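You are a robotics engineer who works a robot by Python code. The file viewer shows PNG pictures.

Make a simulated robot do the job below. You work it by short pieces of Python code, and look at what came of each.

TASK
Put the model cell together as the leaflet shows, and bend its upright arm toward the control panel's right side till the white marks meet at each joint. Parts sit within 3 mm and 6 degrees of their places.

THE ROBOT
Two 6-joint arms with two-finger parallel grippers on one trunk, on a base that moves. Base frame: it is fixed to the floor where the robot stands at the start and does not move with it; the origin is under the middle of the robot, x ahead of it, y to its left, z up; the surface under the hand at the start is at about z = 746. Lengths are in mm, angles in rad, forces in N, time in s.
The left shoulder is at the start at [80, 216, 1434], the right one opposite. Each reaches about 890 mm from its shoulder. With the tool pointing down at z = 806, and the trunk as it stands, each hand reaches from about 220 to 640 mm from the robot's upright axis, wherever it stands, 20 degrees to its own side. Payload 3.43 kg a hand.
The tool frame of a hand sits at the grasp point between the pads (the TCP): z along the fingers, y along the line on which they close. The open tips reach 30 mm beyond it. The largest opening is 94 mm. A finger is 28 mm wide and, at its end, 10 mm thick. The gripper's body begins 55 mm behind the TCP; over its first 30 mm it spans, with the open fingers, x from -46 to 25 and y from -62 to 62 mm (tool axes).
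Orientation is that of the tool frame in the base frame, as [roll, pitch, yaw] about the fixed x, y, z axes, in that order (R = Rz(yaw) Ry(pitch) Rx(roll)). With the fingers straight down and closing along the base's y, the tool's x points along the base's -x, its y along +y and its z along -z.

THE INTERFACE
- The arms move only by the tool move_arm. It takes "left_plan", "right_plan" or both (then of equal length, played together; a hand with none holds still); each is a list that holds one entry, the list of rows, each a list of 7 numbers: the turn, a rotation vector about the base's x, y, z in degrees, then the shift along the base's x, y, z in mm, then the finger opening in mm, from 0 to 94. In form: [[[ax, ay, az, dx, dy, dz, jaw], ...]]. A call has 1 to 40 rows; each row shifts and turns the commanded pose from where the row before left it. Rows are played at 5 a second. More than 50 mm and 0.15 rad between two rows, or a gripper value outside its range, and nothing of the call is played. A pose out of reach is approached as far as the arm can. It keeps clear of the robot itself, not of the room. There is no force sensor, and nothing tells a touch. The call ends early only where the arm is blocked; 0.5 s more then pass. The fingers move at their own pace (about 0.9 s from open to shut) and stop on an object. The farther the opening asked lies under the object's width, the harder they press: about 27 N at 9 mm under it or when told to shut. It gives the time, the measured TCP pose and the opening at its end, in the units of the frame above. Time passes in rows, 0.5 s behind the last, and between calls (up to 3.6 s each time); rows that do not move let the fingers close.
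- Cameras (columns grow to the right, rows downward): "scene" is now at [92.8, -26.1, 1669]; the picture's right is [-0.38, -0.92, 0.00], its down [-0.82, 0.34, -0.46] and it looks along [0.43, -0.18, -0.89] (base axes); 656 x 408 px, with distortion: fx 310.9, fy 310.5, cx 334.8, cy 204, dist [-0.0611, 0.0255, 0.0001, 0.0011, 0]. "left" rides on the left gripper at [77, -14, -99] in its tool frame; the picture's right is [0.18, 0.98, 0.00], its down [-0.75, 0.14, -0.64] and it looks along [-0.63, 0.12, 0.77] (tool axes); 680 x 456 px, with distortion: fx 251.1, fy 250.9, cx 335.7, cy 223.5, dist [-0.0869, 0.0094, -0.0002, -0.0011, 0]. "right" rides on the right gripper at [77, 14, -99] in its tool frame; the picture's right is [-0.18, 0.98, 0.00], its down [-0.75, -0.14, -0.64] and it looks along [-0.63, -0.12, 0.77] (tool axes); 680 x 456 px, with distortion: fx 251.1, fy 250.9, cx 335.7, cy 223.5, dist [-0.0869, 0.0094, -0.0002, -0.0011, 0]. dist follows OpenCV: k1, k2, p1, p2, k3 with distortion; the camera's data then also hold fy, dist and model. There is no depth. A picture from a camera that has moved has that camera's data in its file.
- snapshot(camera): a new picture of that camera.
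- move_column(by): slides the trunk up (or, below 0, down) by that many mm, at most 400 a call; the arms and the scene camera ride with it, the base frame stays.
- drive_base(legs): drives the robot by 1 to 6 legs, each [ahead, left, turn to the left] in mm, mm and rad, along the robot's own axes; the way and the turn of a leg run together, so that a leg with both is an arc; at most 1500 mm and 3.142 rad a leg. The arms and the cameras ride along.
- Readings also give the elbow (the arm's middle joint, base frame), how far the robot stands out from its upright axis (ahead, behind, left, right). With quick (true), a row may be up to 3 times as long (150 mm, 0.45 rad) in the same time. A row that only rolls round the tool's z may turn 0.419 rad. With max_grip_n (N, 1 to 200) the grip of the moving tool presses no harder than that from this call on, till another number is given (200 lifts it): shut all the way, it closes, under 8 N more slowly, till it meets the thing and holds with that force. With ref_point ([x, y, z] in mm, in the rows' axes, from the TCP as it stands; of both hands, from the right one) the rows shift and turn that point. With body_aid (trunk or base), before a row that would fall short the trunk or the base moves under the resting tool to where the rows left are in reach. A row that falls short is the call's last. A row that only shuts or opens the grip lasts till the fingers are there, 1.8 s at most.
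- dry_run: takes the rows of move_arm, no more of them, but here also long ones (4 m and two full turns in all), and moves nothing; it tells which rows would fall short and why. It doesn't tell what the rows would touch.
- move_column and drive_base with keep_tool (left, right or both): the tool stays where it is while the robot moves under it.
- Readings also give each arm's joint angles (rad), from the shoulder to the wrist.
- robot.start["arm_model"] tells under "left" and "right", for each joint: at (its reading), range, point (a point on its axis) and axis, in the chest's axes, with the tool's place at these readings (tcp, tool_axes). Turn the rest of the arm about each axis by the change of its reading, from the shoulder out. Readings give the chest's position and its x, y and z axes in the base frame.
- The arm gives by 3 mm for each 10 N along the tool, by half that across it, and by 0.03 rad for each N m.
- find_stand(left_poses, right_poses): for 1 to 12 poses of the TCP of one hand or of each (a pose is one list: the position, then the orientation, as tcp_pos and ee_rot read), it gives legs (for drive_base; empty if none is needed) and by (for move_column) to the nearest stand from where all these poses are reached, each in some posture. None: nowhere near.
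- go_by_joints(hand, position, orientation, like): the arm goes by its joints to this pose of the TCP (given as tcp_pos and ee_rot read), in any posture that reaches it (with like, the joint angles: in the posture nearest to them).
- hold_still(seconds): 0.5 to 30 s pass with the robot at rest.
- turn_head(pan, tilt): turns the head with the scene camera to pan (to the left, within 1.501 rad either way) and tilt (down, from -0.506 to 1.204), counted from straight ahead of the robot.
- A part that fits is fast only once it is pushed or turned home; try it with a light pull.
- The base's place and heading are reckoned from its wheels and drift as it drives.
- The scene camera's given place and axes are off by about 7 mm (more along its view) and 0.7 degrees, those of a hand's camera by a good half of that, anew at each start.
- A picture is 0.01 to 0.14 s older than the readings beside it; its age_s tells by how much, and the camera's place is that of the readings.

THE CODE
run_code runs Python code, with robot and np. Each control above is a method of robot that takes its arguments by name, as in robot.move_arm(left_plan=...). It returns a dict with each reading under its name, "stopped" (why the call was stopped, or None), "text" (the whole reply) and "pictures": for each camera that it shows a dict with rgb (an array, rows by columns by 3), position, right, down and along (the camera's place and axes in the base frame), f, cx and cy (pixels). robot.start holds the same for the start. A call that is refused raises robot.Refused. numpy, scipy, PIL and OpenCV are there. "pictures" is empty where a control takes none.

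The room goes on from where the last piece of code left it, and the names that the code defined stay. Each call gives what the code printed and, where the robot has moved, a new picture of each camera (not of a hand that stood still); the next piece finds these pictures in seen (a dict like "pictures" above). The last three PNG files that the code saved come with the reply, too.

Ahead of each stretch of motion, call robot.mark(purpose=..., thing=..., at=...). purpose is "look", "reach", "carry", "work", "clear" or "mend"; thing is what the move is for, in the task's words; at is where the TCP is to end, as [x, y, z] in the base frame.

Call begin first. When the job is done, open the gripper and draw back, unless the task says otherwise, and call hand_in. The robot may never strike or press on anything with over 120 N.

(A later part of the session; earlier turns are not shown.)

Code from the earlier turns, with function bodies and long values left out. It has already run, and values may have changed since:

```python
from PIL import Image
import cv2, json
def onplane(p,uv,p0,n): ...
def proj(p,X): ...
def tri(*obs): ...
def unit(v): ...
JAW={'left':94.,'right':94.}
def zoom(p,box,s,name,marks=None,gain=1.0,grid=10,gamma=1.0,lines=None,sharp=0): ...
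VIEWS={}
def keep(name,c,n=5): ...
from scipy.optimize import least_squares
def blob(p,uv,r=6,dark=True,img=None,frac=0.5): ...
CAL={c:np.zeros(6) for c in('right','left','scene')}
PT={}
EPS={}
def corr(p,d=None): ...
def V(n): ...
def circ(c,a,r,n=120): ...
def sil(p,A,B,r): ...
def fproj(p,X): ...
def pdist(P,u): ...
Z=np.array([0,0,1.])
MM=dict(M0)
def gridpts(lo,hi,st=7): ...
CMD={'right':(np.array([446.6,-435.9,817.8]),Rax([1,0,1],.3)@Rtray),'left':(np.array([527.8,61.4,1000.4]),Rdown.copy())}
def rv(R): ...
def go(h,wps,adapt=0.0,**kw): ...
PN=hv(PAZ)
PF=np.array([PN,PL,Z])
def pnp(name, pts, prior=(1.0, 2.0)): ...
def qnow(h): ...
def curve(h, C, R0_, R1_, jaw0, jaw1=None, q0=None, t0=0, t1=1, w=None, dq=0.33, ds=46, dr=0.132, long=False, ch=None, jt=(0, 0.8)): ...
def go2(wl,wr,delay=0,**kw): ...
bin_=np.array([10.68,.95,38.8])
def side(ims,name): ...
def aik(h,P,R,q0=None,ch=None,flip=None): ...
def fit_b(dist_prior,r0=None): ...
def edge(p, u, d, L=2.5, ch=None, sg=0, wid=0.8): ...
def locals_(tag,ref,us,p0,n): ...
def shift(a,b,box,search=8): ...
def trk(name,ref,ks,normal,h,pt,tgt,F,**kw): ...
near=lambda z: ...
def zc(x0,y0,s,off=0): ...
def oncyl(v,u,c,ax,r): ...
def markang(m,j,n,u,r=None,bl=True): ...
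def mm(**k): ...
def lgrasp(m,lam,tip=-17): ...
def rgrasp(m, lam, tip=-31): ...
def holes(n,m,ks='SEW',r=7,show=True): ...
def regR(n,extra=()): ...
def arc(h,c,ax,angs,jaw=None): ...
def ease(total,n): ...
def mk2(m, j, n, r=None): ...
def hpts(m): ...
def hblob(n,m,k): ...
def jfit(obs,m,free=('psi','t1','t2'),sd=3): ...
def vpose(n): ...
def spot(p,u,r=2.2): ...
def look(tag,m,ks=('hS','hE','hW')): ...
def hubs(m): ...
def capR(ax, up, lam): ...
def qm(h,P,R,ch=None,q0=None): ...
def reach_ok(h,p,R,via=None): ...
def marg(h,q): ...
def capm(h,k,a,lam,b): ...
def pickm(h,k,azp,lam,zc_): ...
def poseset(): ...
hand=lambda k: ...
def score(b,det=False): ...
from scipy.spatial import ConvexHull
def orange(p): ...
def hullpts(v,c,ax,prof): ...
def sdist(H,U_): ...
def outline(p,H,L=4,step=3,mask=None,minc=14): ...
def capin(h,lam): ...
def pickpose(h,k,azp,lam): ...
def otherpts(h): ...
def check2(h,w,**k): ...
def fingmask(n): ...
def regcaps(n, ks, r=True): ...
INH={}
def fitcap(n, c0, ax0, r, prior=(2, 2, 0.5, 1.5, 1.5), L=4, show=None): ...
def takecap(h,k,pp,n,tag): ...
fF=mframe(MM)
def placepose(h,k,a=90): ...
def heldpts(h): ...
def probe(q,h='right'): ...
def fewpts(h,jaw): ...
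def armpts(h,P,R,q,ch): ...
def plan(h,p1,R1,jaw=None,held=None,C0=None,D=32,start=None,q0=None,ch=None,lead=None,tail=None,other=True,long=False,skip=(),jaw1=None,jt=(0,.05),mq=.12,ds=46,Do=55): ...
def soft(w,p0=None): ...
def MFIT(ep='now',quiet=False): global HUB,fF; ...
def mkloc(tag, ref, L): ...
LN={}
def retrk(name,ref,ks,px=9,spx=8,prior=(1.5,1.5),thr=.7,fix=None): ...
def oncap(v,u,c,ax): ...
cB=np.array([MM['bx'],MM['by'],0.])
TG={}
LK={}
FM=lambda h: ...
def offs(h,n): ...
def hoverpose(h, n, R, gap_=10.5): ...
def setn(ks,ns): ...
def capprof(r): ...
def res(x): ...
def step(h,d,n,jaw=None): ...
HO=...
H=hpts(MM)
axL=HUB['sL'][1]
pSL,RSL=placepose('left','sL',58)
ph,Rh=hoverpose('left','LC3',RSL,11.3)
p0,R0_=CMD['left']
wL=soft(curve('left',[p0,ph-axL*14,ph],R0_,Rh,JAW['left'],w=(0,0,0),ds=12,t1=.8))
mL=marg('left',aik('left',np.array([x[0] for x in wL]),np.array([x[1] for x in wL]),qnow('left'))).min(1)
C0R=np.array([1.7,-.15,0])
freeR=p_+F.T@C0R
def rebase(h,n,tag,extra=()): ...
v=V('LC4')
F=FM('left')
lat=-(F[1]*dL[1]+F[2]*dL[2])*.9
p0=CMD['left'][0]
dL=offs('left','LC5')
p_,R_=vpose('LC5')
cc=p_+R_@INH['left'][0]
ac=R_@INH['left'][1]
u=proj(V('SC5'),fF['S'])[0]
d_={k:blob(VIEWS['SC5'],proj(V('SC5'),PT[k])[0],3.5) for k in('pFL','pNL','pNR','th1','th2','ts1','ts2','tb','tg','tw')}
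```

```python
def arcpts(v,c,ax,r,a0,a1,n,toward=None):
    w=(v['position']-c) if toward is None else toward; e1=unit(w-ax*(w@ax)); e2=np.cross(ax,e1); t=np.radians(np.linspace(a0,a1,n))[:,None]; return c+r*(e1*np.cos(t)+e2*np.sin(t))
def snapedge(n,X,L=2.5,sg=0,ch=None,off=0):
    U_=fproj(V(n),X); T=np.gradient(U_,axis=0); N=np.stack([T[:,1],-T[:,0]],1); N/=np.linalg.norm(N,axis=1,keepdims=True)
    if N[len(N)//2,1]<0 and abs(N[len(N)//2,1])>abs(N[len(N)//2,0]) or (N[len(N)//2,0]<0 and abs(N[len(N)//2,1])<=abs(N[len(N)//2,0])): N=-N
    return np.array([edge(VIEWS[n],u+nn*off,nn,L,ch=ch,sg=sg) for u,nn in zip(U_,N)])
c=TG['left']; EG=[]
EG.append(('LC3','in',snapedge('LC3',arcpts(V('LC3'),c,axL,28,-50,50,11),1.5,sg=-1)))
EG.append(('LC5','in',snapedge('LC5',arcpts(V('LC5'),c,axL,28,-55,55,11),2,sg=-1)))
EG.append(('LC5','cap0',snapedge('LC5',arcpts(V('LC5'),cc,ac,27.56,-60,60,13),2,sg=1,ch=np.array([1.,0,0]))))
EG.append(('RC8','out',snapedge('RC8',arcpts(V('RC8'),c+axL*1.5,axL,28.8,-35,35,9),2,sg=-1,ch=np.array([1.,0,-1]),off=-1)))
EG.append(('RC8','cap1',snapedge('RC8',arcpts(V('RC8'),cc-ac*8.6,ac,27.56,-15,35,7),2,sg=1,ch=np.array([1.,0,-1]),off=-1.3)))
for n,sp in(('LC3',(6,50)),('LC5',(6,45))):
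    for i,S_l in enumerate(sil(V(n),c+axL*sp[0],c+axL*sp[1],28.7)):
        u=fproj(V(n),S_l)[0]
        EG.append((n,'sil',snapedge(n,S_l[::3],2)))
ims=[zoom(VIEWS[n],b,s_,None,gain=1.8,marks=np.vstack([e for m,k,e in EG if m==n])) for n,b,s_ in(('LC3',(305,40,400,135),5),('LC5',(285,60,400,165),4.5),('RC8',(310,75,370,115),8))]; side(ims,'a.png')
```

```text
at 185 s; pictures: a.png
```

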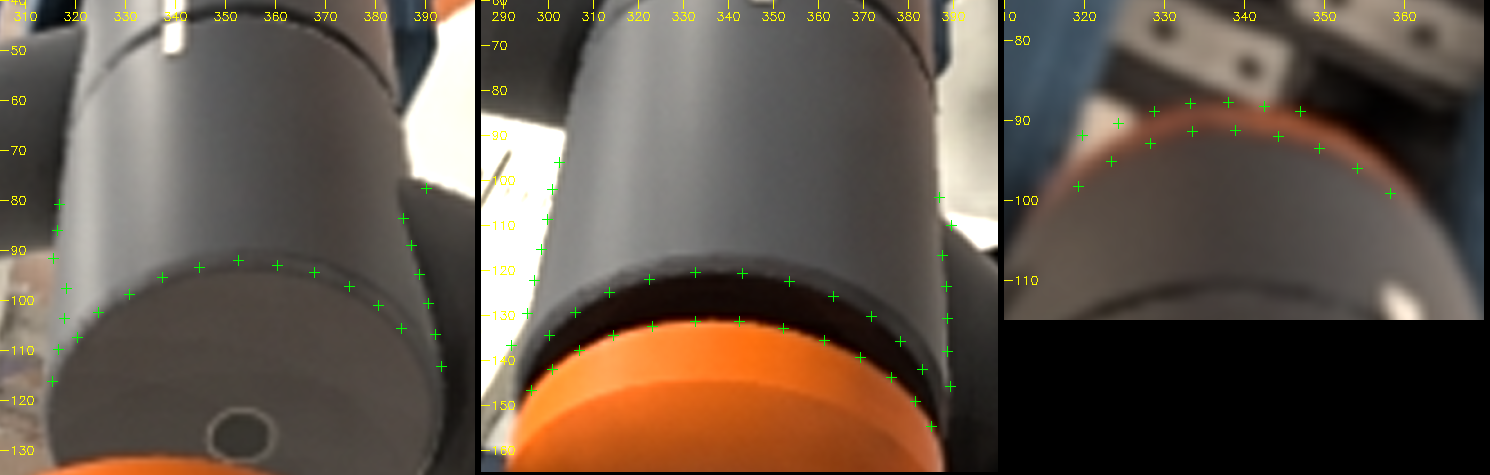

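```python
F=FM('left'); hole_uv=HO[-3][3]
def res(x):
    hc=TG['left']+x[:3]@F; cp_=cc+x[3:6]@F; ro,ch_=x[6:8]; e8=np.r_[x[8:10],0,0,0,0]; o=[(fproj(V('LC3'),hc[None])[0]-hole_uv)/.15]
    for n,k,U_ in EG:
        v=V(n) if n!='RC8' else corr(VIEWS[n],CAL['right']+EPS[n]+e8)
        if n=='LC3' and k=='in': continue
        if k=='sil': cs=[fproj(v,s) for s in sil(v,hc,hc+axL*60,ro)]; o.append(np.array([min(pdist(P,u) for P in cs) for u in U_])/.5); continue
        X={'in':(hc,axL,ro-ch_),'out':(hc+axL*ch_,axL,ro),'cap0':(cp_,ac,27.56),'cap1':(cp_-ac*8.6,ac,27.56)}[k]; H_=fproj(v,circ(*X,180)); o.append(sdist(H_[ConvexHull(H_).vertices],U_[-5:] if k=='cap1' else U_)/.3)
    return np.r_[np.concatenate(o),x[:6]/[.8,2,2,.8,2,2],(x[6]-28.8)/.5,(x[7]-1.3)/.3,x[8:10]/1.5]
s=least_squares(res,np.r_[np.zeros(6),28.8,1.3,0,0],loss='soft_l1'); print(s.x,'rms',np.sqrt(np.mean(s.fun**2)))
Cv=np.linalg.inv(s.jac.T@s.jac); A=np.c_[-np.eye(3),np.eye(3),np.zeros((3,4))]; print('cap - hole',dL+A@s.x,'sd',np.sqrt(np.diag(A@Cv@A.T)))
```

```text
[ 0.11 -0.03  0.03 -0.46 -0.55  0.41 28.98  1.22  0.69  0.6 ] rms 1.9128850689741042
cap - hole [-8.31 -0.99  0.56] sd [0.3  0.22 0.21]
at 185 s; pictures: none, as the robot has not moved
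```

```python
INH['left']=(INH['left'][0]+vpose('LC5')[1].T@(F.T@(A@s.x)),INH['left'][1]); print(INH['left'][0])
C0L=np.array([-1.75,-.6,-.55]); p_,R_=vpose('LC5'); free=p_+F.T@C0L; lat=F[1]*1.0-F[2]*.55
robot.mark(purpose='mend',thing='large orange cap',at=pSL.tolist())
go('left',[(free+F[0]*.3,None,None,50),(free+F[0]*.3+lat,None,None,50),(free+F[0]*1.5+lat,None,None,50),(free+F[0]*3.2+lat,None,None,50)])
keep('LC6','left',5); retrk('LC6',*LK['left']); dL=offs('left','LC6')
```

```text
[12.63  0.33 31.82]
left at [537.85  31.5  841.1 ] err [1.58 1.07 0.76] rot err [0.07 0.13 0.01] gap 53.9 q [0.028, 0.305, 0.0, 0.632, 1.292, -1.569, -0.134] t 186.1 chest z 1438.3
8 landmarks; pnp rms px 0.05 eps [-0.16  0.66  0.05 -0.23 -0.15  0.92]
left cap - hole (in, v, z) [-8.72 -0.54  0.37] tilt deg [0.01 0.02] cmd-true [ 1.86 -0.07 -0.94]
at 186 s; pictures: scene
```

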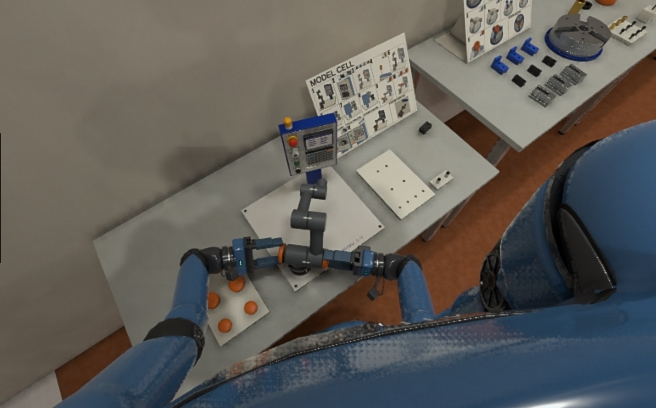

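```python
keep('RC9','right',16); retrk('RC9',*LK['right']); keep('SC6','scene',24)
Yw=np.array([.299,.587,.114],np.float32)
def prof(n,u,d,L=8,wid=2):
    d=unit(np.array(d,float)); nn=np.array([-d[1],d[0]]); t=np.arange(-L,L+.01,.5); S=0
    for o in np.linspace(-wid,wid,5):
        P=(np.array(u,float)+t[:,None]*d+o*nn).astype(np.float32); S=S+cv2.remap(VIEWS[n]['rgbf'],P[None,:,0],P[None,:,1],cv2.INTER_CUBIC)[0]/5
    return t,S
for n in('RC8','RC9'):
    t,S=prof(n,(343,90),(0,1),7,1.5); print(n,'Y',(S@Yw).round(0)); print('   R-B',(S[:,0]-S[:,2]).round(0))
def grayimg(n): p=dict(VIEWS[n]); p['rgbf']=np.repeat((p['rgbf']@Yw)[...,None],3,2); return p
u=proj(V('SC6'),fF['S'])[0]
a=zoom(grayimg('SC6'),(u[0]-28,u[1]-18,u[0]+38,u[1]+20),18,None,gain=1.6,grid=5); b=zoom(grayimg('RC9'),(305,78,371,112),18,None,gain=2.4,grid=5)
Image.fromarray(np.vstack([a[:,:1180],b[:,:1180]])).save('a.png')
```

```text
no rc4_3 0.6585261
7 landmarks; pnp rms px 0.12 eps [ 0.5   1.21 -0.31 -0.38  0.35 -1.83]
RC8 Y [74. 71. 70. 71. 72. 74. 74. 73. 70. 64. 59. 55. 54. 55. 56. 55. 52. 48. 44. 41. 39. 39. 39. 39. 40. 39. 39. 39. 39.]
   R-B [15. 14. 14. 14. 15. 15. 16. 17. 20. 24. 31. 38. 44. 50. 51. 49. 43. 35. 27. 19. 14.  9.  7.  6.  6.  5.  5.  5.  5.]
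RC9 Y [77. 74. 72. 72. 74. 76. 77. 77. 74. 69. 63. 57. 53. 52. 52. 51. 49. 46. 42. 39. 39. 38. 39. 39. 39. 39. 39. 39. 39.]
   R-B [15. 15. 15. 15. 15. 15. 15. 16. 17. 19. 23. 27. 32. 37. 39. 38. 34. 29. 22. 16. 12.  9.  7.  6.  6.  6.  6.  5.  5.]
at 186 s; pictures: a.png
```

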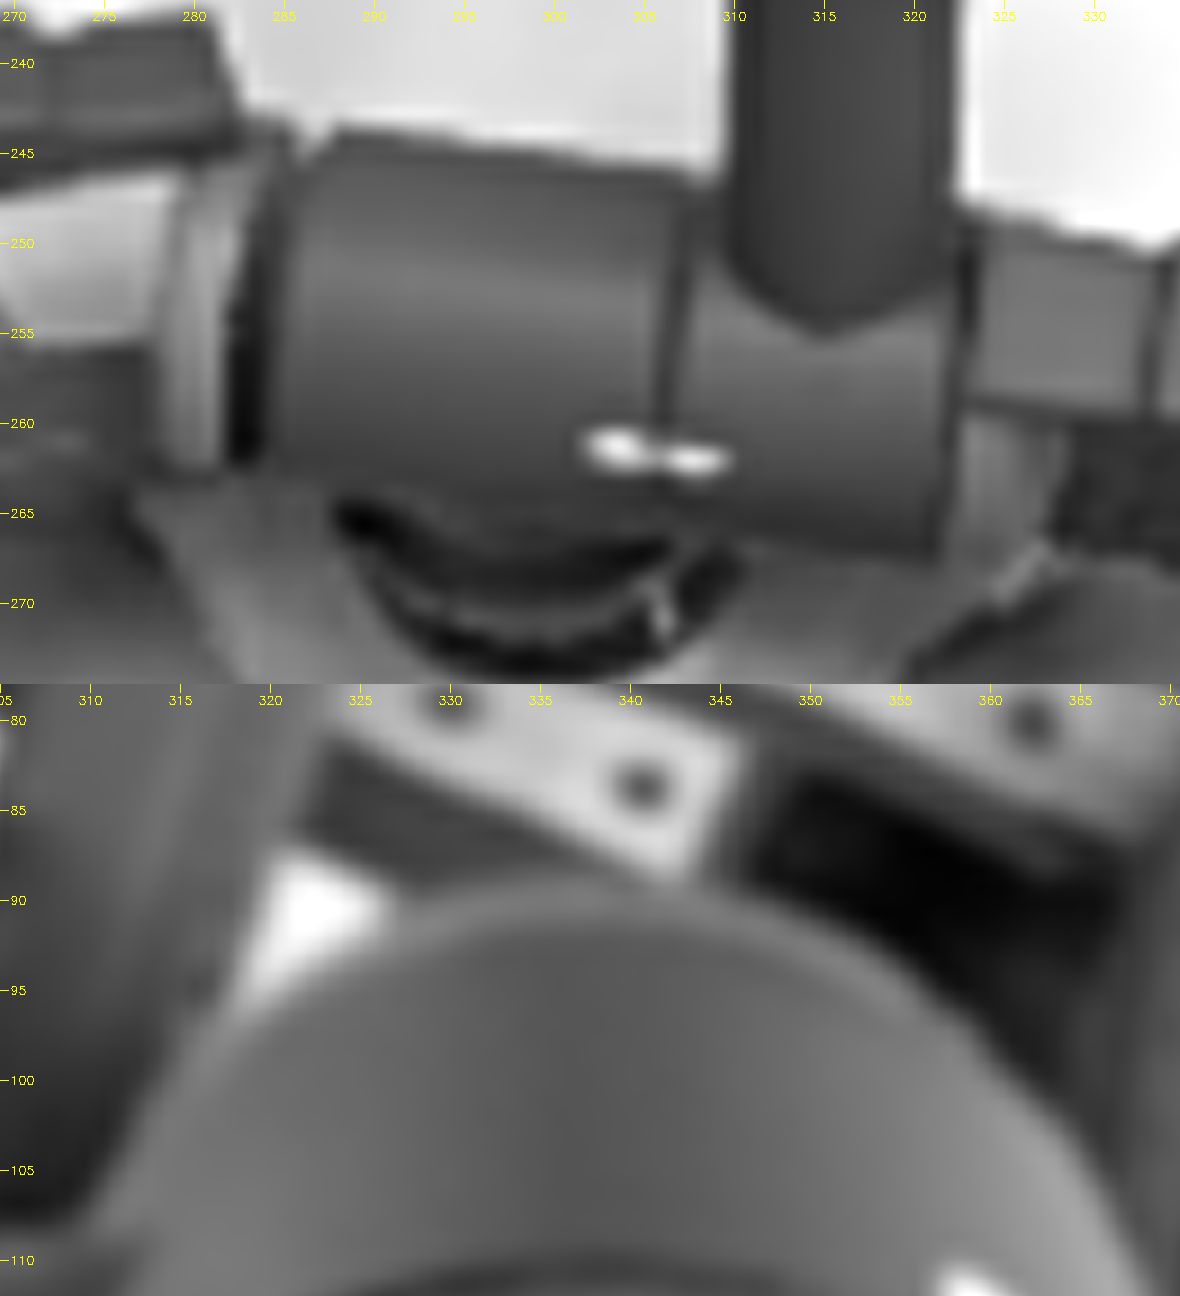

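```python
p_,R_=vpose('LC6'); C0L=np.array([-1.75,-.65,-.7]); free=p_+F.T@C0L; dirc=-F[1]*.85+F[2]*.53; lat=dirc*1.35
INH['left']=(np.array([12.28,.37,32.61]),INH['left'][1]); offs('left','LC6')
robot.mark(purpose='mend',thing='large orange cap',at=pSL.tolist())
go('left',[(free+F[0]*.1,None,None,50),(free+F[0]*.1+lat,None,None,50),(free+F[0]*1.3+lat,None,None,50),(free+F[0]*3+lat,None,None,50)])
keep('LC7','left',5); retrk('LC7',*LK['left']); dL=offs('left','LC7')
```

```text
left cap - hole (in, v, z) [-8.16 -0.01 -0.01] tilt deg [0.01 0.02] cmd-true [ 1.86 -0.07 -0.94]
left at [537.61  32.22 841.11] err [ 1.86  0.03 -0.2 ] rot err [ 0.17 -0.04  0.15] gap 53.9 q [0.028, 0.295, 0.0, 0.654, 1.29, -1.569, -0.124] t 187.1 chest z 1437.9
8 landmarks; pnp rms px 0.06 eps [-0.15 -1.14  0.65  0.41  0.79  0.68]
left cap - hole (in, v, z) [-7.63 -0.7   0.26] tilt deg [ 0.16 -0.12] cmd-true [ 0.71 -1.02 -0.35]
at 187 s; pictures: scene
```

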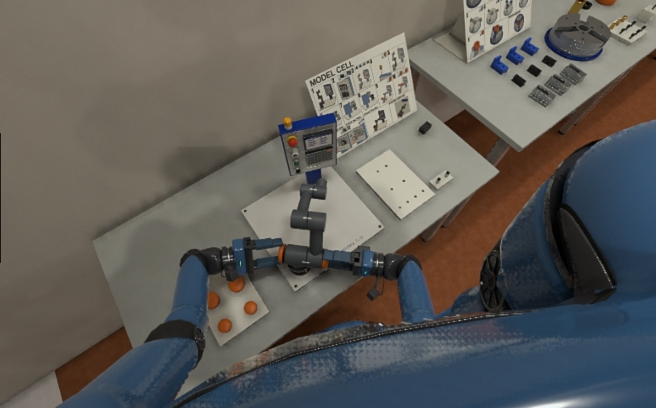

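```python
p_,R_=vpose('LC7'); free=p_+F.T@C0L; lat=dirc*1.25
go('left',[(free+F[0]*.7+lat*.6,None,None,50),(free+F[0]*1+lat,None,None,50),(free+F[0]*2+lat,None,None,50),(free+F[0]*3.3+lat,None,None,50)])
keep('LC8','left',5); retrk('LC8',*LK['left']); dL=offs('left','LC8')
```

```text
left at [535.52  30.9  841.57] err [ 0.85 -1.36 -0.04] rot err [0.03 0.01 0.26] gap 53.9 q [0.026, 0.29, 0.0, 0.658, 1.295, -1.567, -0.124] t 188.6 chest z 1438.0
8 landmarks; pnp rms px 0.09 eps [ 0.07 -0.74 -0.26  0.41  2.45  1.29]
left cap - hole (in, v, z) [-5.29 -1.16  0.5 ] tilt deg [ 0.2  -0.07] cmd-true [-0.78 -1.23 -0.25]
at 189 s; pictures: scene
```

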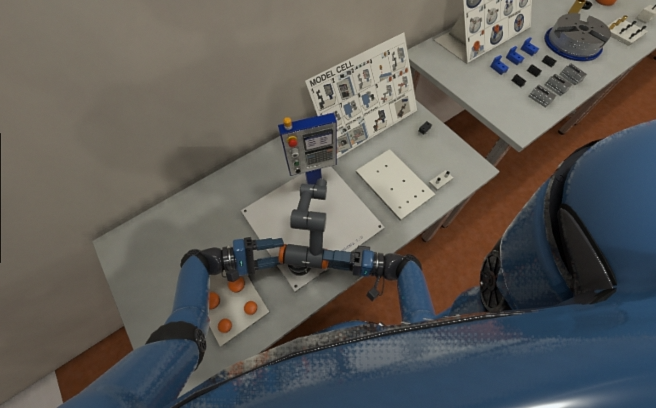

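```python
p_,R_=vpose('LC8'); free=p_+F.T@C0L
robot.mark(purpose='work',thing='large orange cap',at=pSL.tolist())
go('left',[(free+F[0]*3.3,None,None,50),(free+F[0]*6.3-dirc*.4,None,None,50),(free+F[0]*9.5-dirc*1.1,None,None,50)])
keep('LC9','left',5); retrk('LC9',*LK['left']); dL=offs('left','LC9'); print(shift(VIEWS['LC4'],VIEWS['LC9'],(310,150,370,208),3))
p_,R_=vpose('LC9'); freeL=p_+F.T@C0L
if dL[0]>-2.3:
    go('left',[(freeL-F[0]*1.3,None,None,8)]); keep('LC10','left',5); retrk('LC10',*LK['left']); offs('left','LC10')
    go('left',[(freeL+F[0]*3.5-dirc*.6,None,None,8)])
zoom(VIEWS['LC9'],(285,105,395,175),7,'a.png',gain=1.8);
```

```text
left at [531.69  28.8  841.08] err [3.03 2.78 0.5 ] rot err [-0.05  0.11  0.2 ] gap 53.9 q [0.014, 0.284, 0.0, 0.667, 1.302, -1.56, -0.117] t 189.4 chest z 1437.6
8 landmarks; pnp rms px 0.12 eps [-1.28  0.49  0.21  0.33  1.74 -0.71]
left cap - hole (in, v, z) [-1.53 -1.01  0.69] tilt deg [0.2  0.14] cmd-true [ 3.99  0.14 -1.34]
(array([-1.88,  0.12]), np.float32(0.9908527))
left at [534.1   29.76 841.41] err [ 0.21 -1.03  0.19] rot err [0.05 0.12 0.12] gap 53.9 q [0.023, 0.29, 0.0, 0.656, 1.297, -1.567, -0.124] t 190.1 chest z 1439.3
8 landmarks; pnp rms px 0.07 eps [-0.45 -0.95  0.61  0.37  0.76 -0.25]
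left cap - hole (in, v, z) [-2.83 -0.99  0.54] tilt deg [0.13 0.07] cmd-true [-1.75 -0.71 -0.59]
left at [532.16  29.37 840.95] err [1.85 1.81 0.05] rot err [0.08 0.11 0.06] gap 53.9 q [0.016, 0.286, 0.0, 0.663, 1.3, -1.562, -0.119] t 190.5 chest z 1437.4
at 191 s; pictures: scene, left, a.png
```

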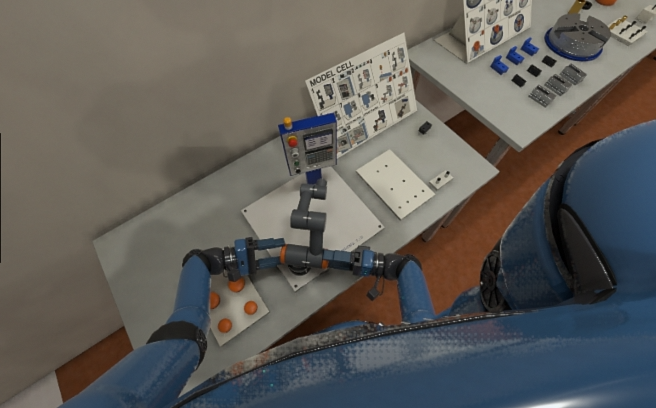

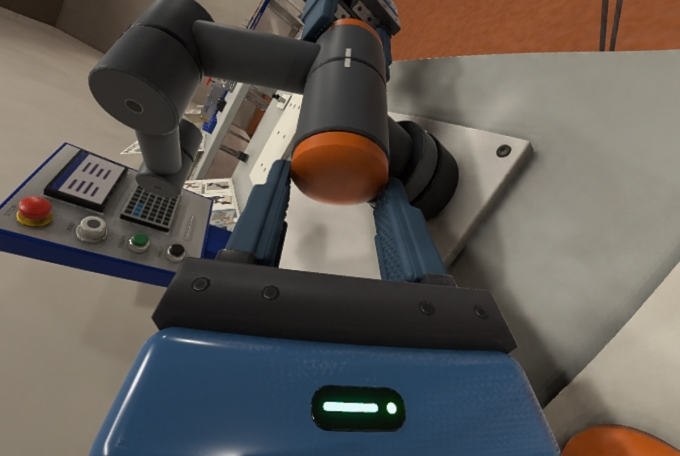

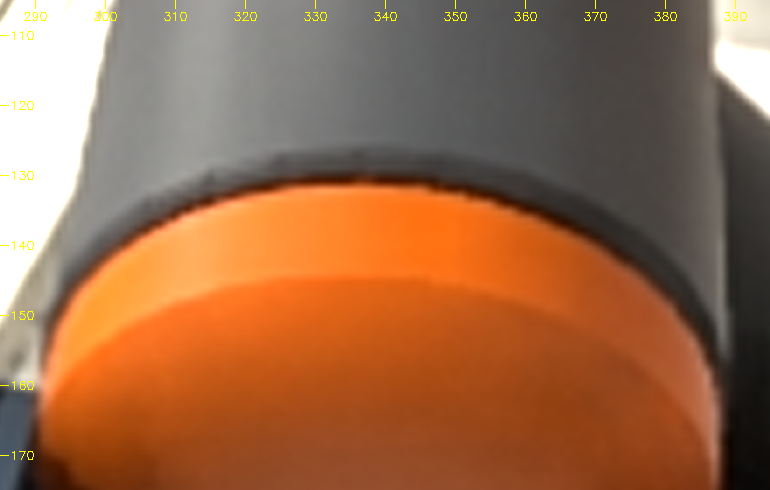

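```python
keep('LC11','left',8); retrk('LC11',*LK['left']); offs('left','LC11')
for n in('LC4','LC5','LC9','LC10','LC11'):
    p=VIEWS[n]; print(n,'cap back edge',[round(edge(p,(u,v_),(0,1),2,sg=1)[1],2) for u,v_ in((305,138.6),(337,131.3),(372,140.5))],'rim top',round(edge(p,(337,144.5),(0,1),2,sg=-1,wid=2)[1],2),'far',round(edge(p,(345,204.5),(0,1),3,ch=np.array([0,0,1.]),sg=1)[1],2))
Image.fromarray(np.vstack([zoom(VIEWS[n],(285,118,395,165),10,None,gain=2.2) for n in('LC9','LC10','LC11')])).save('a.png')
```

```text
8 landmarks; pnp rms px 0.10 eps [-0.74 -0.01  0.96  0.11  0.46 -0.58]
left cap - hole (in, v, z) [-1.82 -0.88  0.59] tilt deg [0.06 0.05] cmd-true [ 2.04 -0.35 -0.98]
LC4 cap back edge [np.float64(138.79), np.float64(131.23), np.float64(140.91)] rim top 144.46 far 204.09
LC5 cap back edge [np.float64(138.79), np.float64(131.3), np.float64(141.11)] rim top 144.5 far 204.16
LC9 cap back edge [np.float64(138.98), np.float64(131.44), np.float64(141.34)] rim top 144.45 far 204.16
LC10 cap back edge [np.float64(138.86), np.float64(131.15), np.float64(140.94)] rim top 143.89 far 204.59
LC11 cap back edge [np.float64(138.99), np.float64(131.27), np.float64(141.12)] rim top 143.92 far 204.65
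at 191 s; pictures: a.png
```

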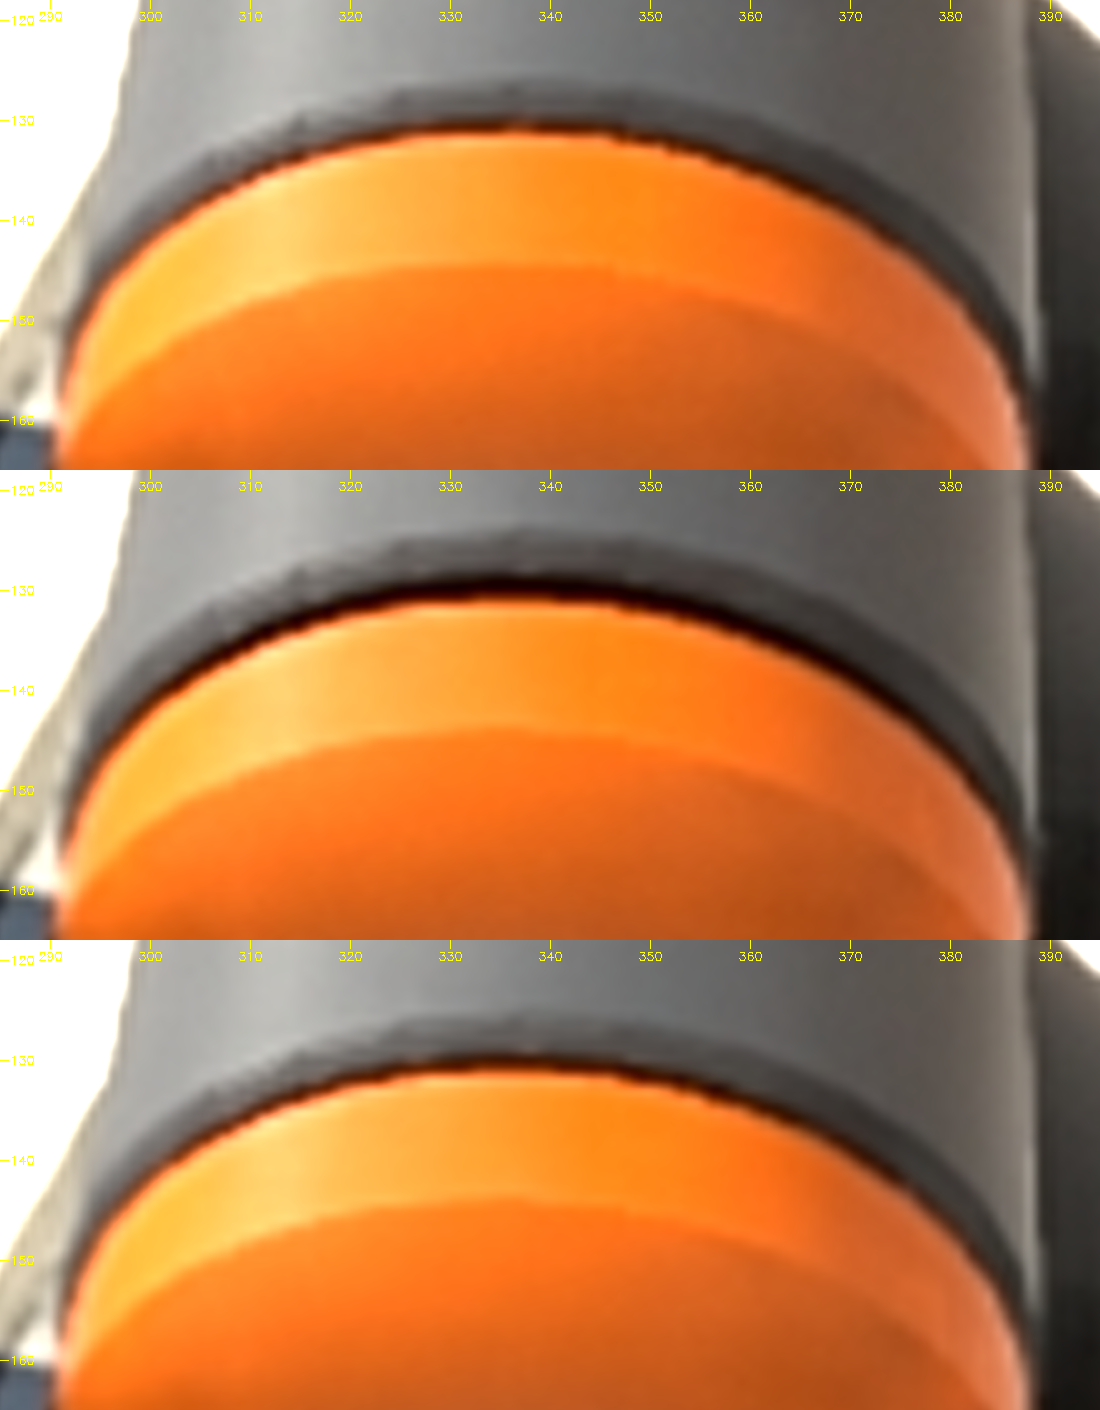

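```python
p_,R_=vpose('LC9'); freeL=p_+F.T@C0L
go('left',[(freeL+F[0]*6-dirc*1.2,None,None,50),(freeL+F[0]*9-dirc*1.9,None,None,50)])
keep('LC12','left',6); retrk('LC12',*LK['left']); dL=offs('left','LC12')
for n in('LC11','LC12'):
    p=VIEWS[n]; print(n,'cap back edge',[round(edge(p,(u,v_),(0,1),2,sg=1)[1],2) for u,v_ in((305,138.6),(337,131.3),(372,140.5))],'rim top',round(edge(p,(337,144.5),(0,1),2,sg=-1,wid=2)[1],2),'far',round(edge(p,(345,204.5),(0,1),3,ch=np.array([0,0,1.]),sg=1)[1],2))
Image.fromarray(np.vstack([zoom(VIEWS[n],(285,118,395,165),10,None,gain=2.2) for n in('LC9','LC12')])).save('a.png')
for t,hole in(('B','h4'),('G','h3'),('W','h2'),('E','h1'),('F','h1')):
    o=[]
    for s_ in('8','9','9p'):
        if t+s_ in VIEWS: p,R=vpose(t+s_); o.append((s_,(PF@(p+R@bin_-PT[hole])).round(2).tolist()))
    print(t,o)
```

```text
left at [532.66  29.05 841.07] err [6.15 5.62 0.86] rot err [-0.05  0.11  0.36] gap 53.9 q [0.012, 0.279, 0.0, 0.674, 1.306, -1.557, -0.115] t 191.4 chest z 1438.7
8 landmarks; pnp rms px 0.13 eps [-0.25 -1.66  0.83  1.26  1.09  0.24]
left cap - hole (in, v, z) [-1.15 -0.75  0.51] tilt deg [0.3  0.12] cmd-true [ 6.86  0.77 -1.54]
LC11 cap back edge [np.float64(138.99), np.float64(131.27), np.float64(141.12)] rim top 143.92 far 204.65
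LC12 cap back edge [np.float64(138.99), np.float64(131.45), np.float64(141.19)] rim top 144.3 far 204.25
B [('8', [2.36, -1.22, -0.15]), ('9', [6.09, -1.37, 0.06]), ('9p', [6.23, -1.39, 0.08])]
G [('8', [1.6, -0.63, 0.64]), ('9', [4.43, -0.77, 0.46]), ('9p', [4.29, -0.66, 0.28])]
W [('8', [-1.01, -1.02, 0.68]), ('9', [1.84, -0.95, 0.35]), ('9p', [2.3, -1.07, 0.42])]
E [('8', [-0.9, -1.06, 0.58]), ('9', [1.17, -1.28, 0.54]), ('9p', [1.19, -1.3, 0.09])]
F [('8', [-2.65, 0.12, 0.51]), ('9', [-0.63, 0.11, 0.41]), ('9p', [-0.65, 0.21, 0.47])]
at 191 s; pictures: scene, a.png
```

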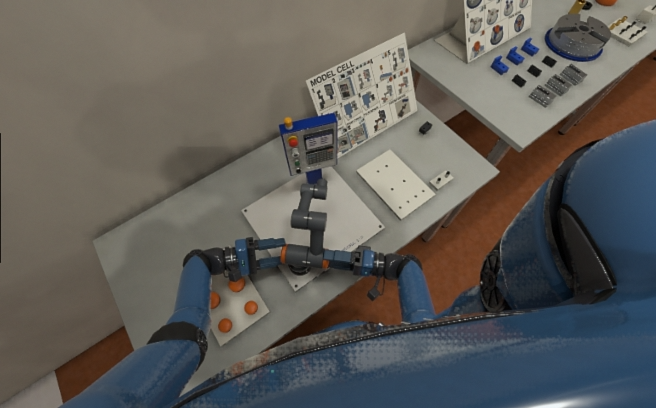

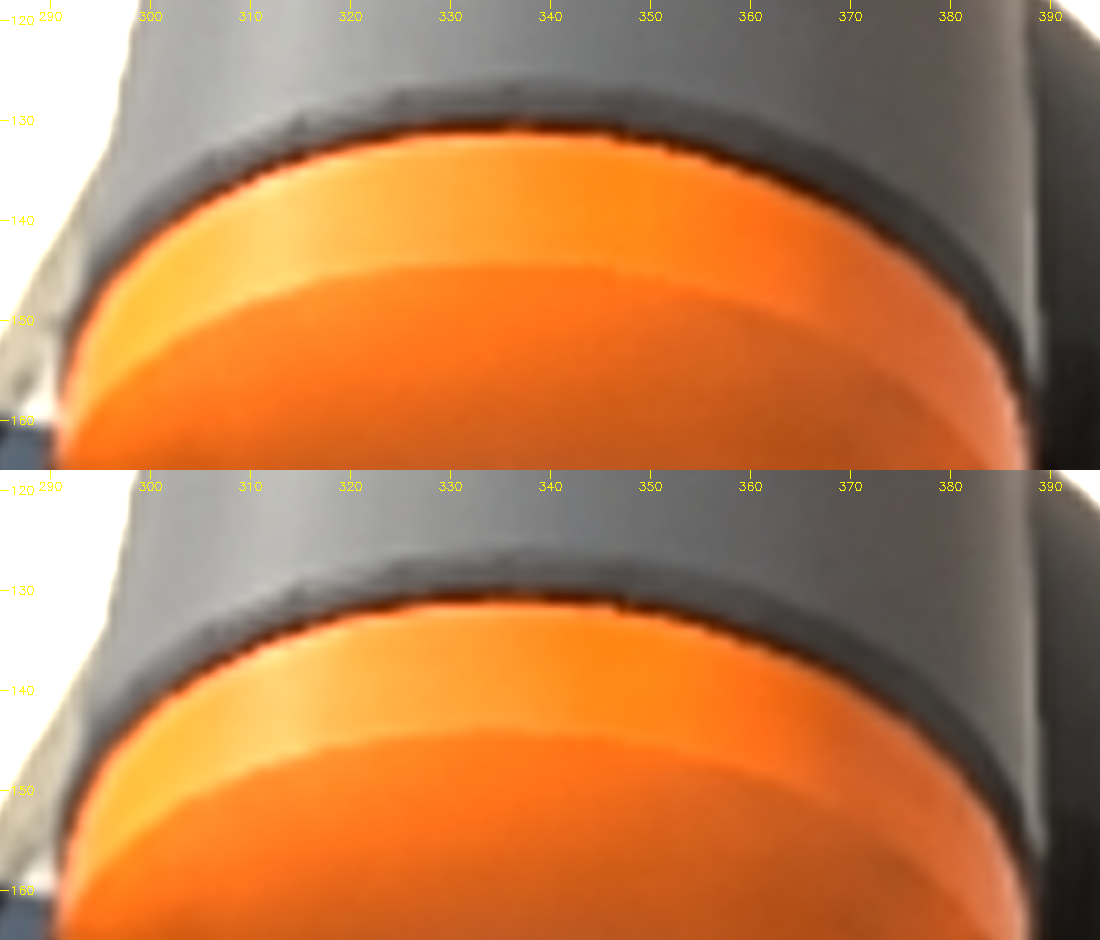

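```python
def gapline(n):
    p=VIEWS[n]; a=np.mean([edge(p,(u,126),(0,1),3,sg=-1,wid=1.5,ch=np.array([0,0,1.]))[1] for u in(332,337,342)]); t,S=prof(n,(337,128),(0,1),7,3); print(n,(S@Yw).round(0)[2:-2])
go('left',[(freeL+F[0]*4.5-dirc*.9,None,None,50),(freeL+F[0]*1-dirc*.2,None,None,50),(freeL-F[0]*.5,None,None,50),(freeL-F[0]*1.2+dirc*.2,None,None,50)])
keep('LC13','left',6); retrk('LC13',*LK['left']); dL=offs('left','LC13')
for n in('LC9','LC10','LC11','LC12','LC13'): gapline(n)
```

```text
left at [533.27  29.57 841.01] err [-0.44 -1.31 -0.31] rot err [-0.03  0.14  0.03] gap 53.9 q [0.021, 0.29, 0.0, 0.656, 1.299, -1.566, -0.124] t 192.2 chest z 1438.3
8 landmarks; pnp rms px 0.10 eps [-0.65 -0.88  0.91 -0.01  0.76 -1.44]
left cap - hole (in, v, z) [-2.09 -0.94  0.38] tilt deg [0.07 0.18] cmd-true [-2.39 -0.97 -0.27]
LC9 [61. 61. 61. 61. 61. 62. 62. 58. 53. 49. 46. 43. 41. 41. 39. 32. 27. 24. 33. 61. 88. 94. 90. 90. 89.]
LC10 [61. 62. 61. 57. 52. 47. 44. 41. 39. 39. 38. 35. 29. 16.  6.  1.  7. 20. 41. 68. 89. 94. 90. 89. 88.]
LC11 [61. 61. 60. 61. 61. 59. 56. 53. 50. 46. 44. 43. 42. 39. 34. 22. 16. 23. 42. 68. 90. 95. 91. 90. 89.]
LC12 [61. 60. 60. 60. 61. 62. 61. 57. 52. 49. 47. 44. 41. 41. 40. 33. 29. 28. 37. 62. 86. 91. 88. 87. 87.]
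LC13 [63. 63. 64. 65. 63. 59. 53. 50. 48. 45. 43. 42. 41. 37. 30. 16. 11. 18. 39. 69. 93. 99. 94. 94. 93.]
at 192 s; pictures: scene
```

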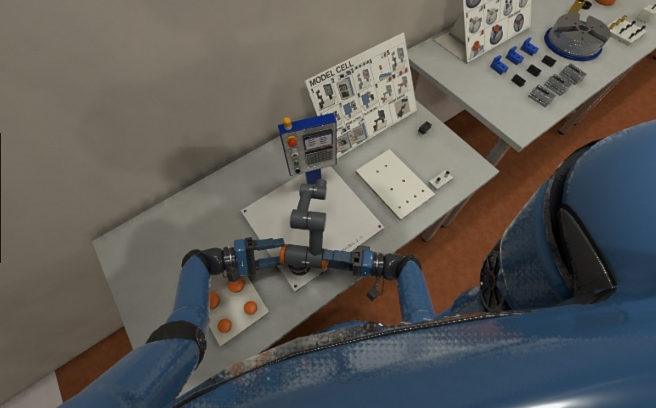

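```python
go('left',[(freeL-F[0]*1.8+dirc*.3,None,None,50),(freeL-F[0]*2.4+dirc*.4,None,None,50)])
keep('LC14','left',6); retrk('LC14',*LK['left']); dL=offs('left','LC14'); gapline('LC14')
go('left',[(freeL,None,None,50),(freeL+F[0]*3.5-dirc*.7,None,None,50)])
keep('LC15','left',6); retrk('LC15',*LK['left']); dL=offs('left','LC15'); gapline('LC15')
```

```text
left at [535.34  30.54 841.66] err [ 0.76 -1.17  0.23] rot err [-0.02  0.11  0.24] gap 53.9 q [0.024, 0.29, 0.0, 0.658, 1.297, -1.567, -0.124] t 192.8 chest z 1438.3
8 landmarks; pnp rms px 0.09 eps [ 0.44 -1.36  0.71  0.51  1.12  1.28]
left cap - hole (in, v, z) [-4.36 -1.15  0.47] tilt deg [0.22 0.09] cmd-true [-1.32 -0.83 -0.3 ]
LC14 [49. 44. 41. 38. 37. 36. 35. 32. 25. 16.  7.  4.  5.  4.  5.  3.  6. 16. 35. 64. 88. 93. 89. 88. 87.]
left at [532.18  28.09 841.47] err [1.82 0.6  0.63] rot err [0.06 0.1  0.23] gap 53.9 q [0.016, 0.283, 0.0, 0.667, 1.302, -1.56, -0.117] t 193.6 chest z 1438.3
8 landmarks; pnp rms px 0.09 eps [ 0.23  0.13 -0.13 -0.05  0.87 -0.68]
left cap - hole (in, v, z) [-1.41 -0.98  0.46] tilt deg [0.23 0.05] cmd-true [ 1.62 -0.06 -0.91]
LC15 [61. 61. 61. 60. 61. 61. 61. 57. 53. 50. 47. 44. 42. 41. 40. 34. 29. 26. 35. 61. 86. 92. 89. 88. 87.]
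at 194 s; pictures: scene
```

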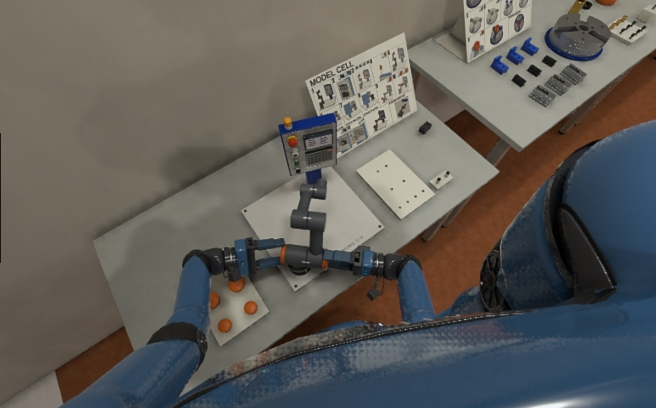

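```python
pL_,_=vpose('LC15'); pR_,_=vpose('RC9')
fl=pL_+FM('left').T@np.array([-1.55+.9,-.7,-.55]); fr=pR_+FM('right').T@(C0R+np.array([.8,0,-.2]))
robot.mark(purpose='clear',thing='large orange caps',at=(fl-axL*25).tolist())
go2([(fl,None,None,50)]+[(None,None,68,50)],[(fr,None,None,50)]+[(None,None,68,50)])
keep('LC16','left',6); keep('RC10','right',6); keep('SC7','scene',8); gapline('LC16'); u=proj(V('SC7'),fF['S'])[0]
side([zoom(VIEWS['LC16'],(275,105,405,215),5,None,gain=1.8),zoom(VIEWS['RC10'],(275,105,405,240),5,None,gain=2)],'a.png')
```

```text
left at [532.88  28.71 840.36] err [ 1.06 -0.63 -0.84] rot err [0.07 0.24 0.2 ] gap 67.4 q [0.016, 0.281, 0.0, 0.67, 1.3, -1.562, -0.117]
right at [396.66 -73.99 839.29] err [-0.4  -0.97  0.62] rot err [ 0.14 -0.23 -0.15] gap 68.1 q [0.499, -0.185, 0.0, 1.047, 1.58, -1.559, -0.707]
t 195.3 None [135.5, 183.3, 1437.4]
LC16 [58. 55. 52. 50. 48. 47. 45. 44. 42. 37. 33. 34. 37. 38. 38. 38. 38. 38. 38. 38. 38. 38. 38. 38. 38.]
at 195 s; pictures: scene, right, left, a.png
```

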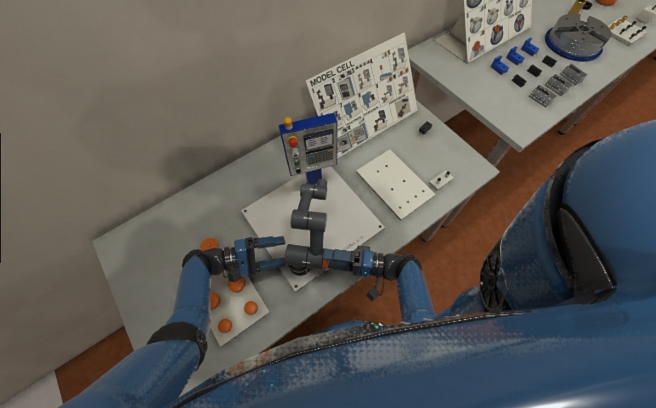

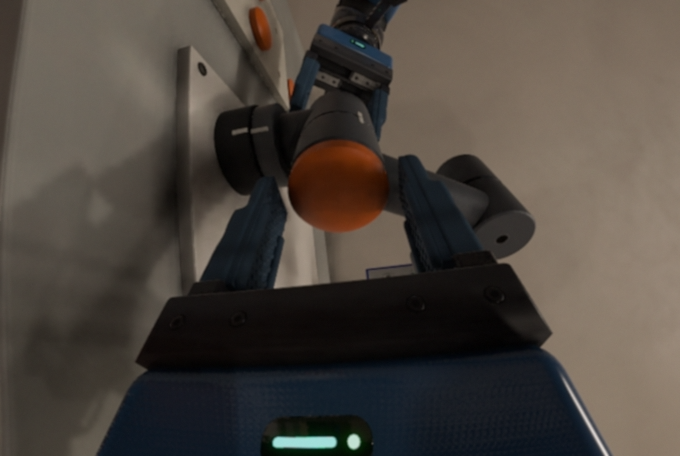

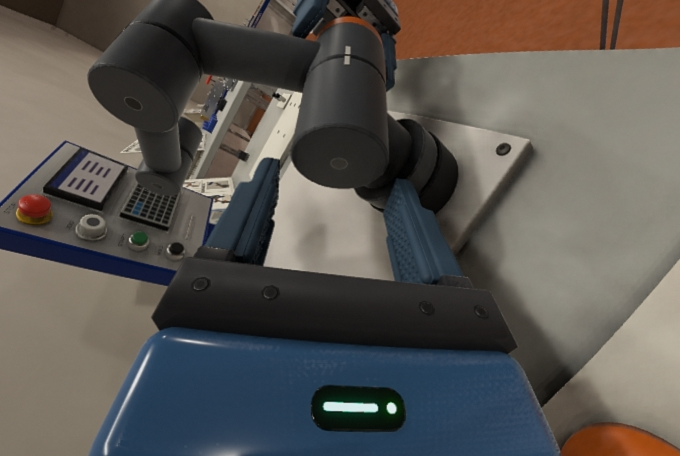

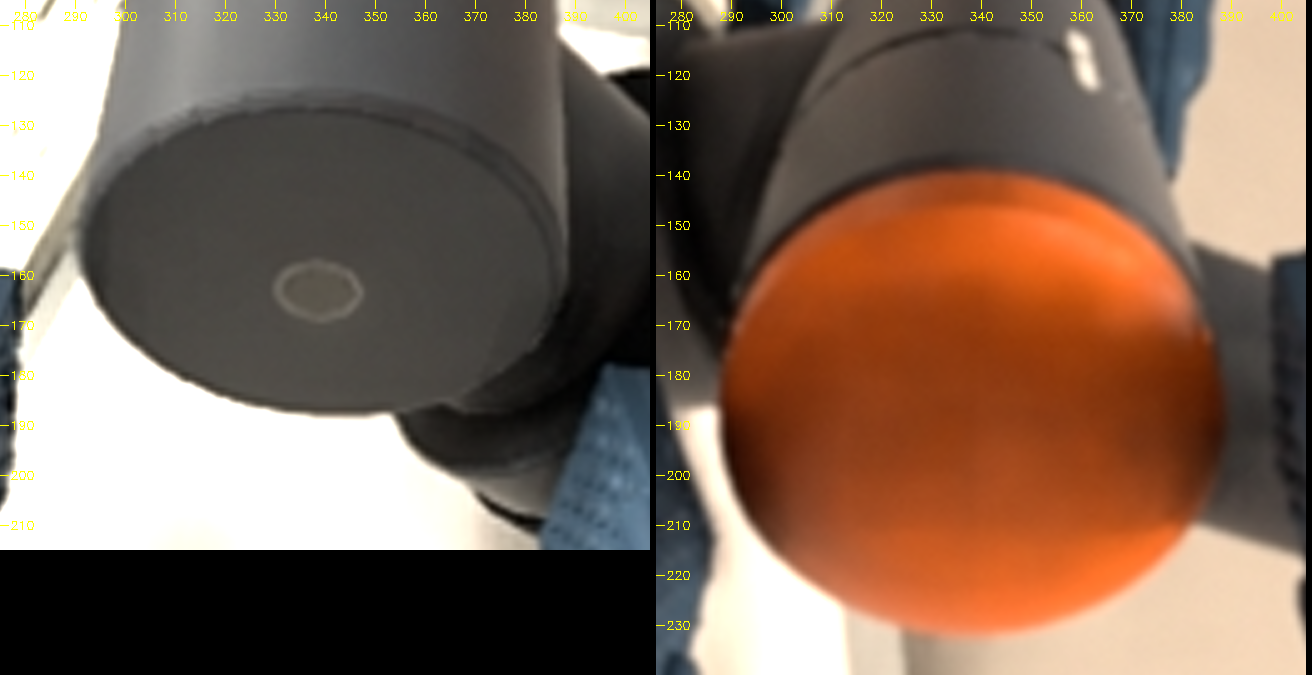

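```python
a=VIEWS['SC7']; b=keep('SC8','scene',6); c=keep('RC11','right',4)
side([zoom(a,(170,215,270,315),6,None,gain=1.3),zoom(b,(170,215,270,315),6,None,gain=1.3)],'a.png')
side([zoom(VIEWS['RC10'],(230,0,340,130),5,None,gain=1.6),zoom(c,(230,0,340,130),5,None,gain=1.6)],'b.png'); print(robot.snapshot(camera='scene')['text'][:200])
```

```text
taken
at 195 s; pictures: a.png, b.png
```

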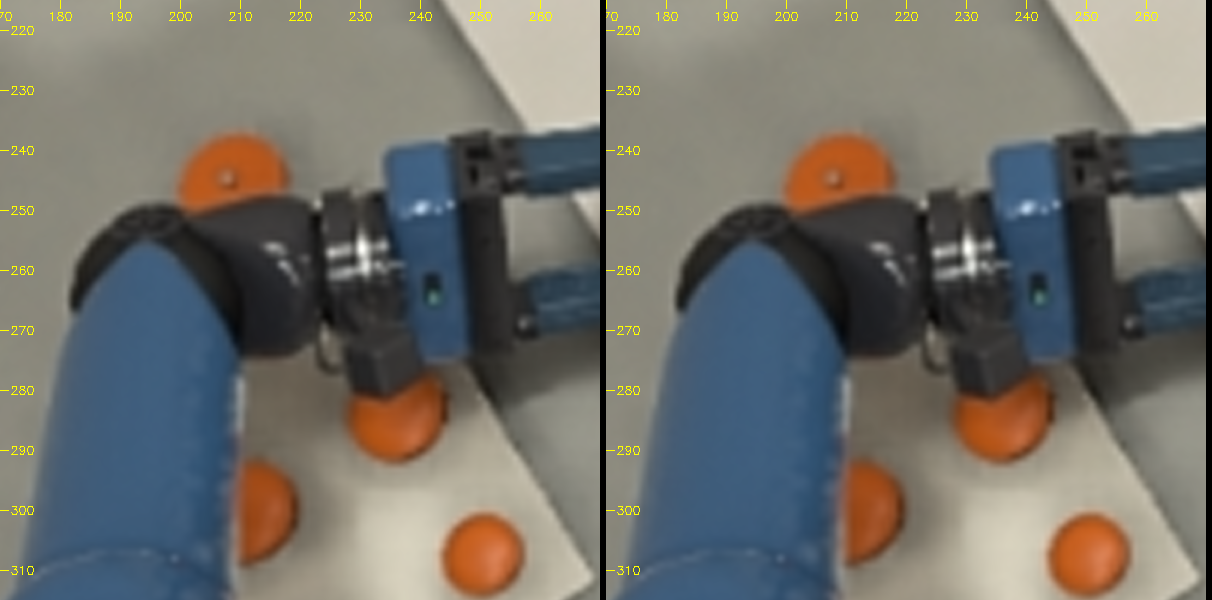

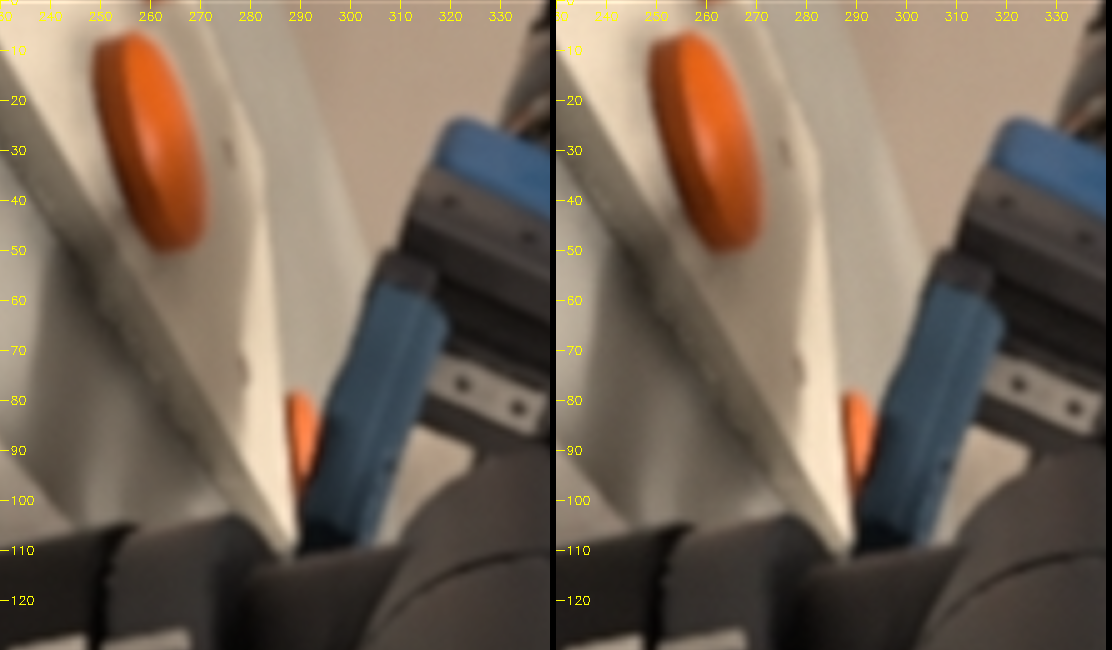

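```python
p_,R_=vpose('LC12'); g=53.9/2; cB=np.array([MM['bx'],MM['by'],0.]); F=FM('left')
for sg in(1,-1):
    X=gridpts((-14,g,15),(14,g+10,30),1)*[1,sg,1]+[0,.3,0]; W_=X@R_.T+p_; rad=np.linalg.norm((W_-cB)[:,:2],axis=1); lo=W_[:,2]<838
    if lo.any(): i=np.where(lo)[0][rad[lo].argmin()]; print('finger',sg,'nearest to base axis',rad[i].round(1),'at z',W_[i,2].round(1),X[i])
    print('   foremost point behind the face by',(-(W_-TG['left'])@F[0]).min().round(2))
p16=retrk('LC16',*LK['left']); print(F@(p16[0]-vpose('LC15')[0]),rv(p16[1]@vpose('LC15')[1].T))
uh=np.array([338.7,163.2]); X,e=tri((V('LC3'),hole_uv),(V('LC16'),uh)); print('hole tri',F@(X-TG['left']),e,'on plane',F@(onplane(V('LC16'),uh,TG['left'],F[0])-TG['left']))
v=V('LC16')
side([zoom(VIEWS['LC16'],(330,90,480,240),5,None,gain=2.5,lines=[fproj(v,circ(cB+Z*z,Z,r)) for z,r in((797,28),(797,34.7))]),zoom(VIEWS['LC3'],(370,50,490,190),5,None,gain=2.5,lines=[fproj(V('LC3'),circ(cB+Z*z,Z,r)) for z,r in((797,28),(797,34.7))])],'a.png')
```

```text
finger 1 nearest to base axis 36.5 at z 818.7 [14.   27.25 30.  ]
   foremost point behind the face by 2.63
   foremost point behind the face by 2.88
8 landmarks; pnp rms px 0.10 eps [-0.2   0.44  0.31  0.2   0.48  1.32]
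[-1.37  0.36 -0.83] [-0.01  0.1  -0.03]
hole tri [-0.23 -0.23  0.08] [0.03 0.03] on plane [-0.   -0.05 -0.09]
at 195 s; pictures: a.png
```

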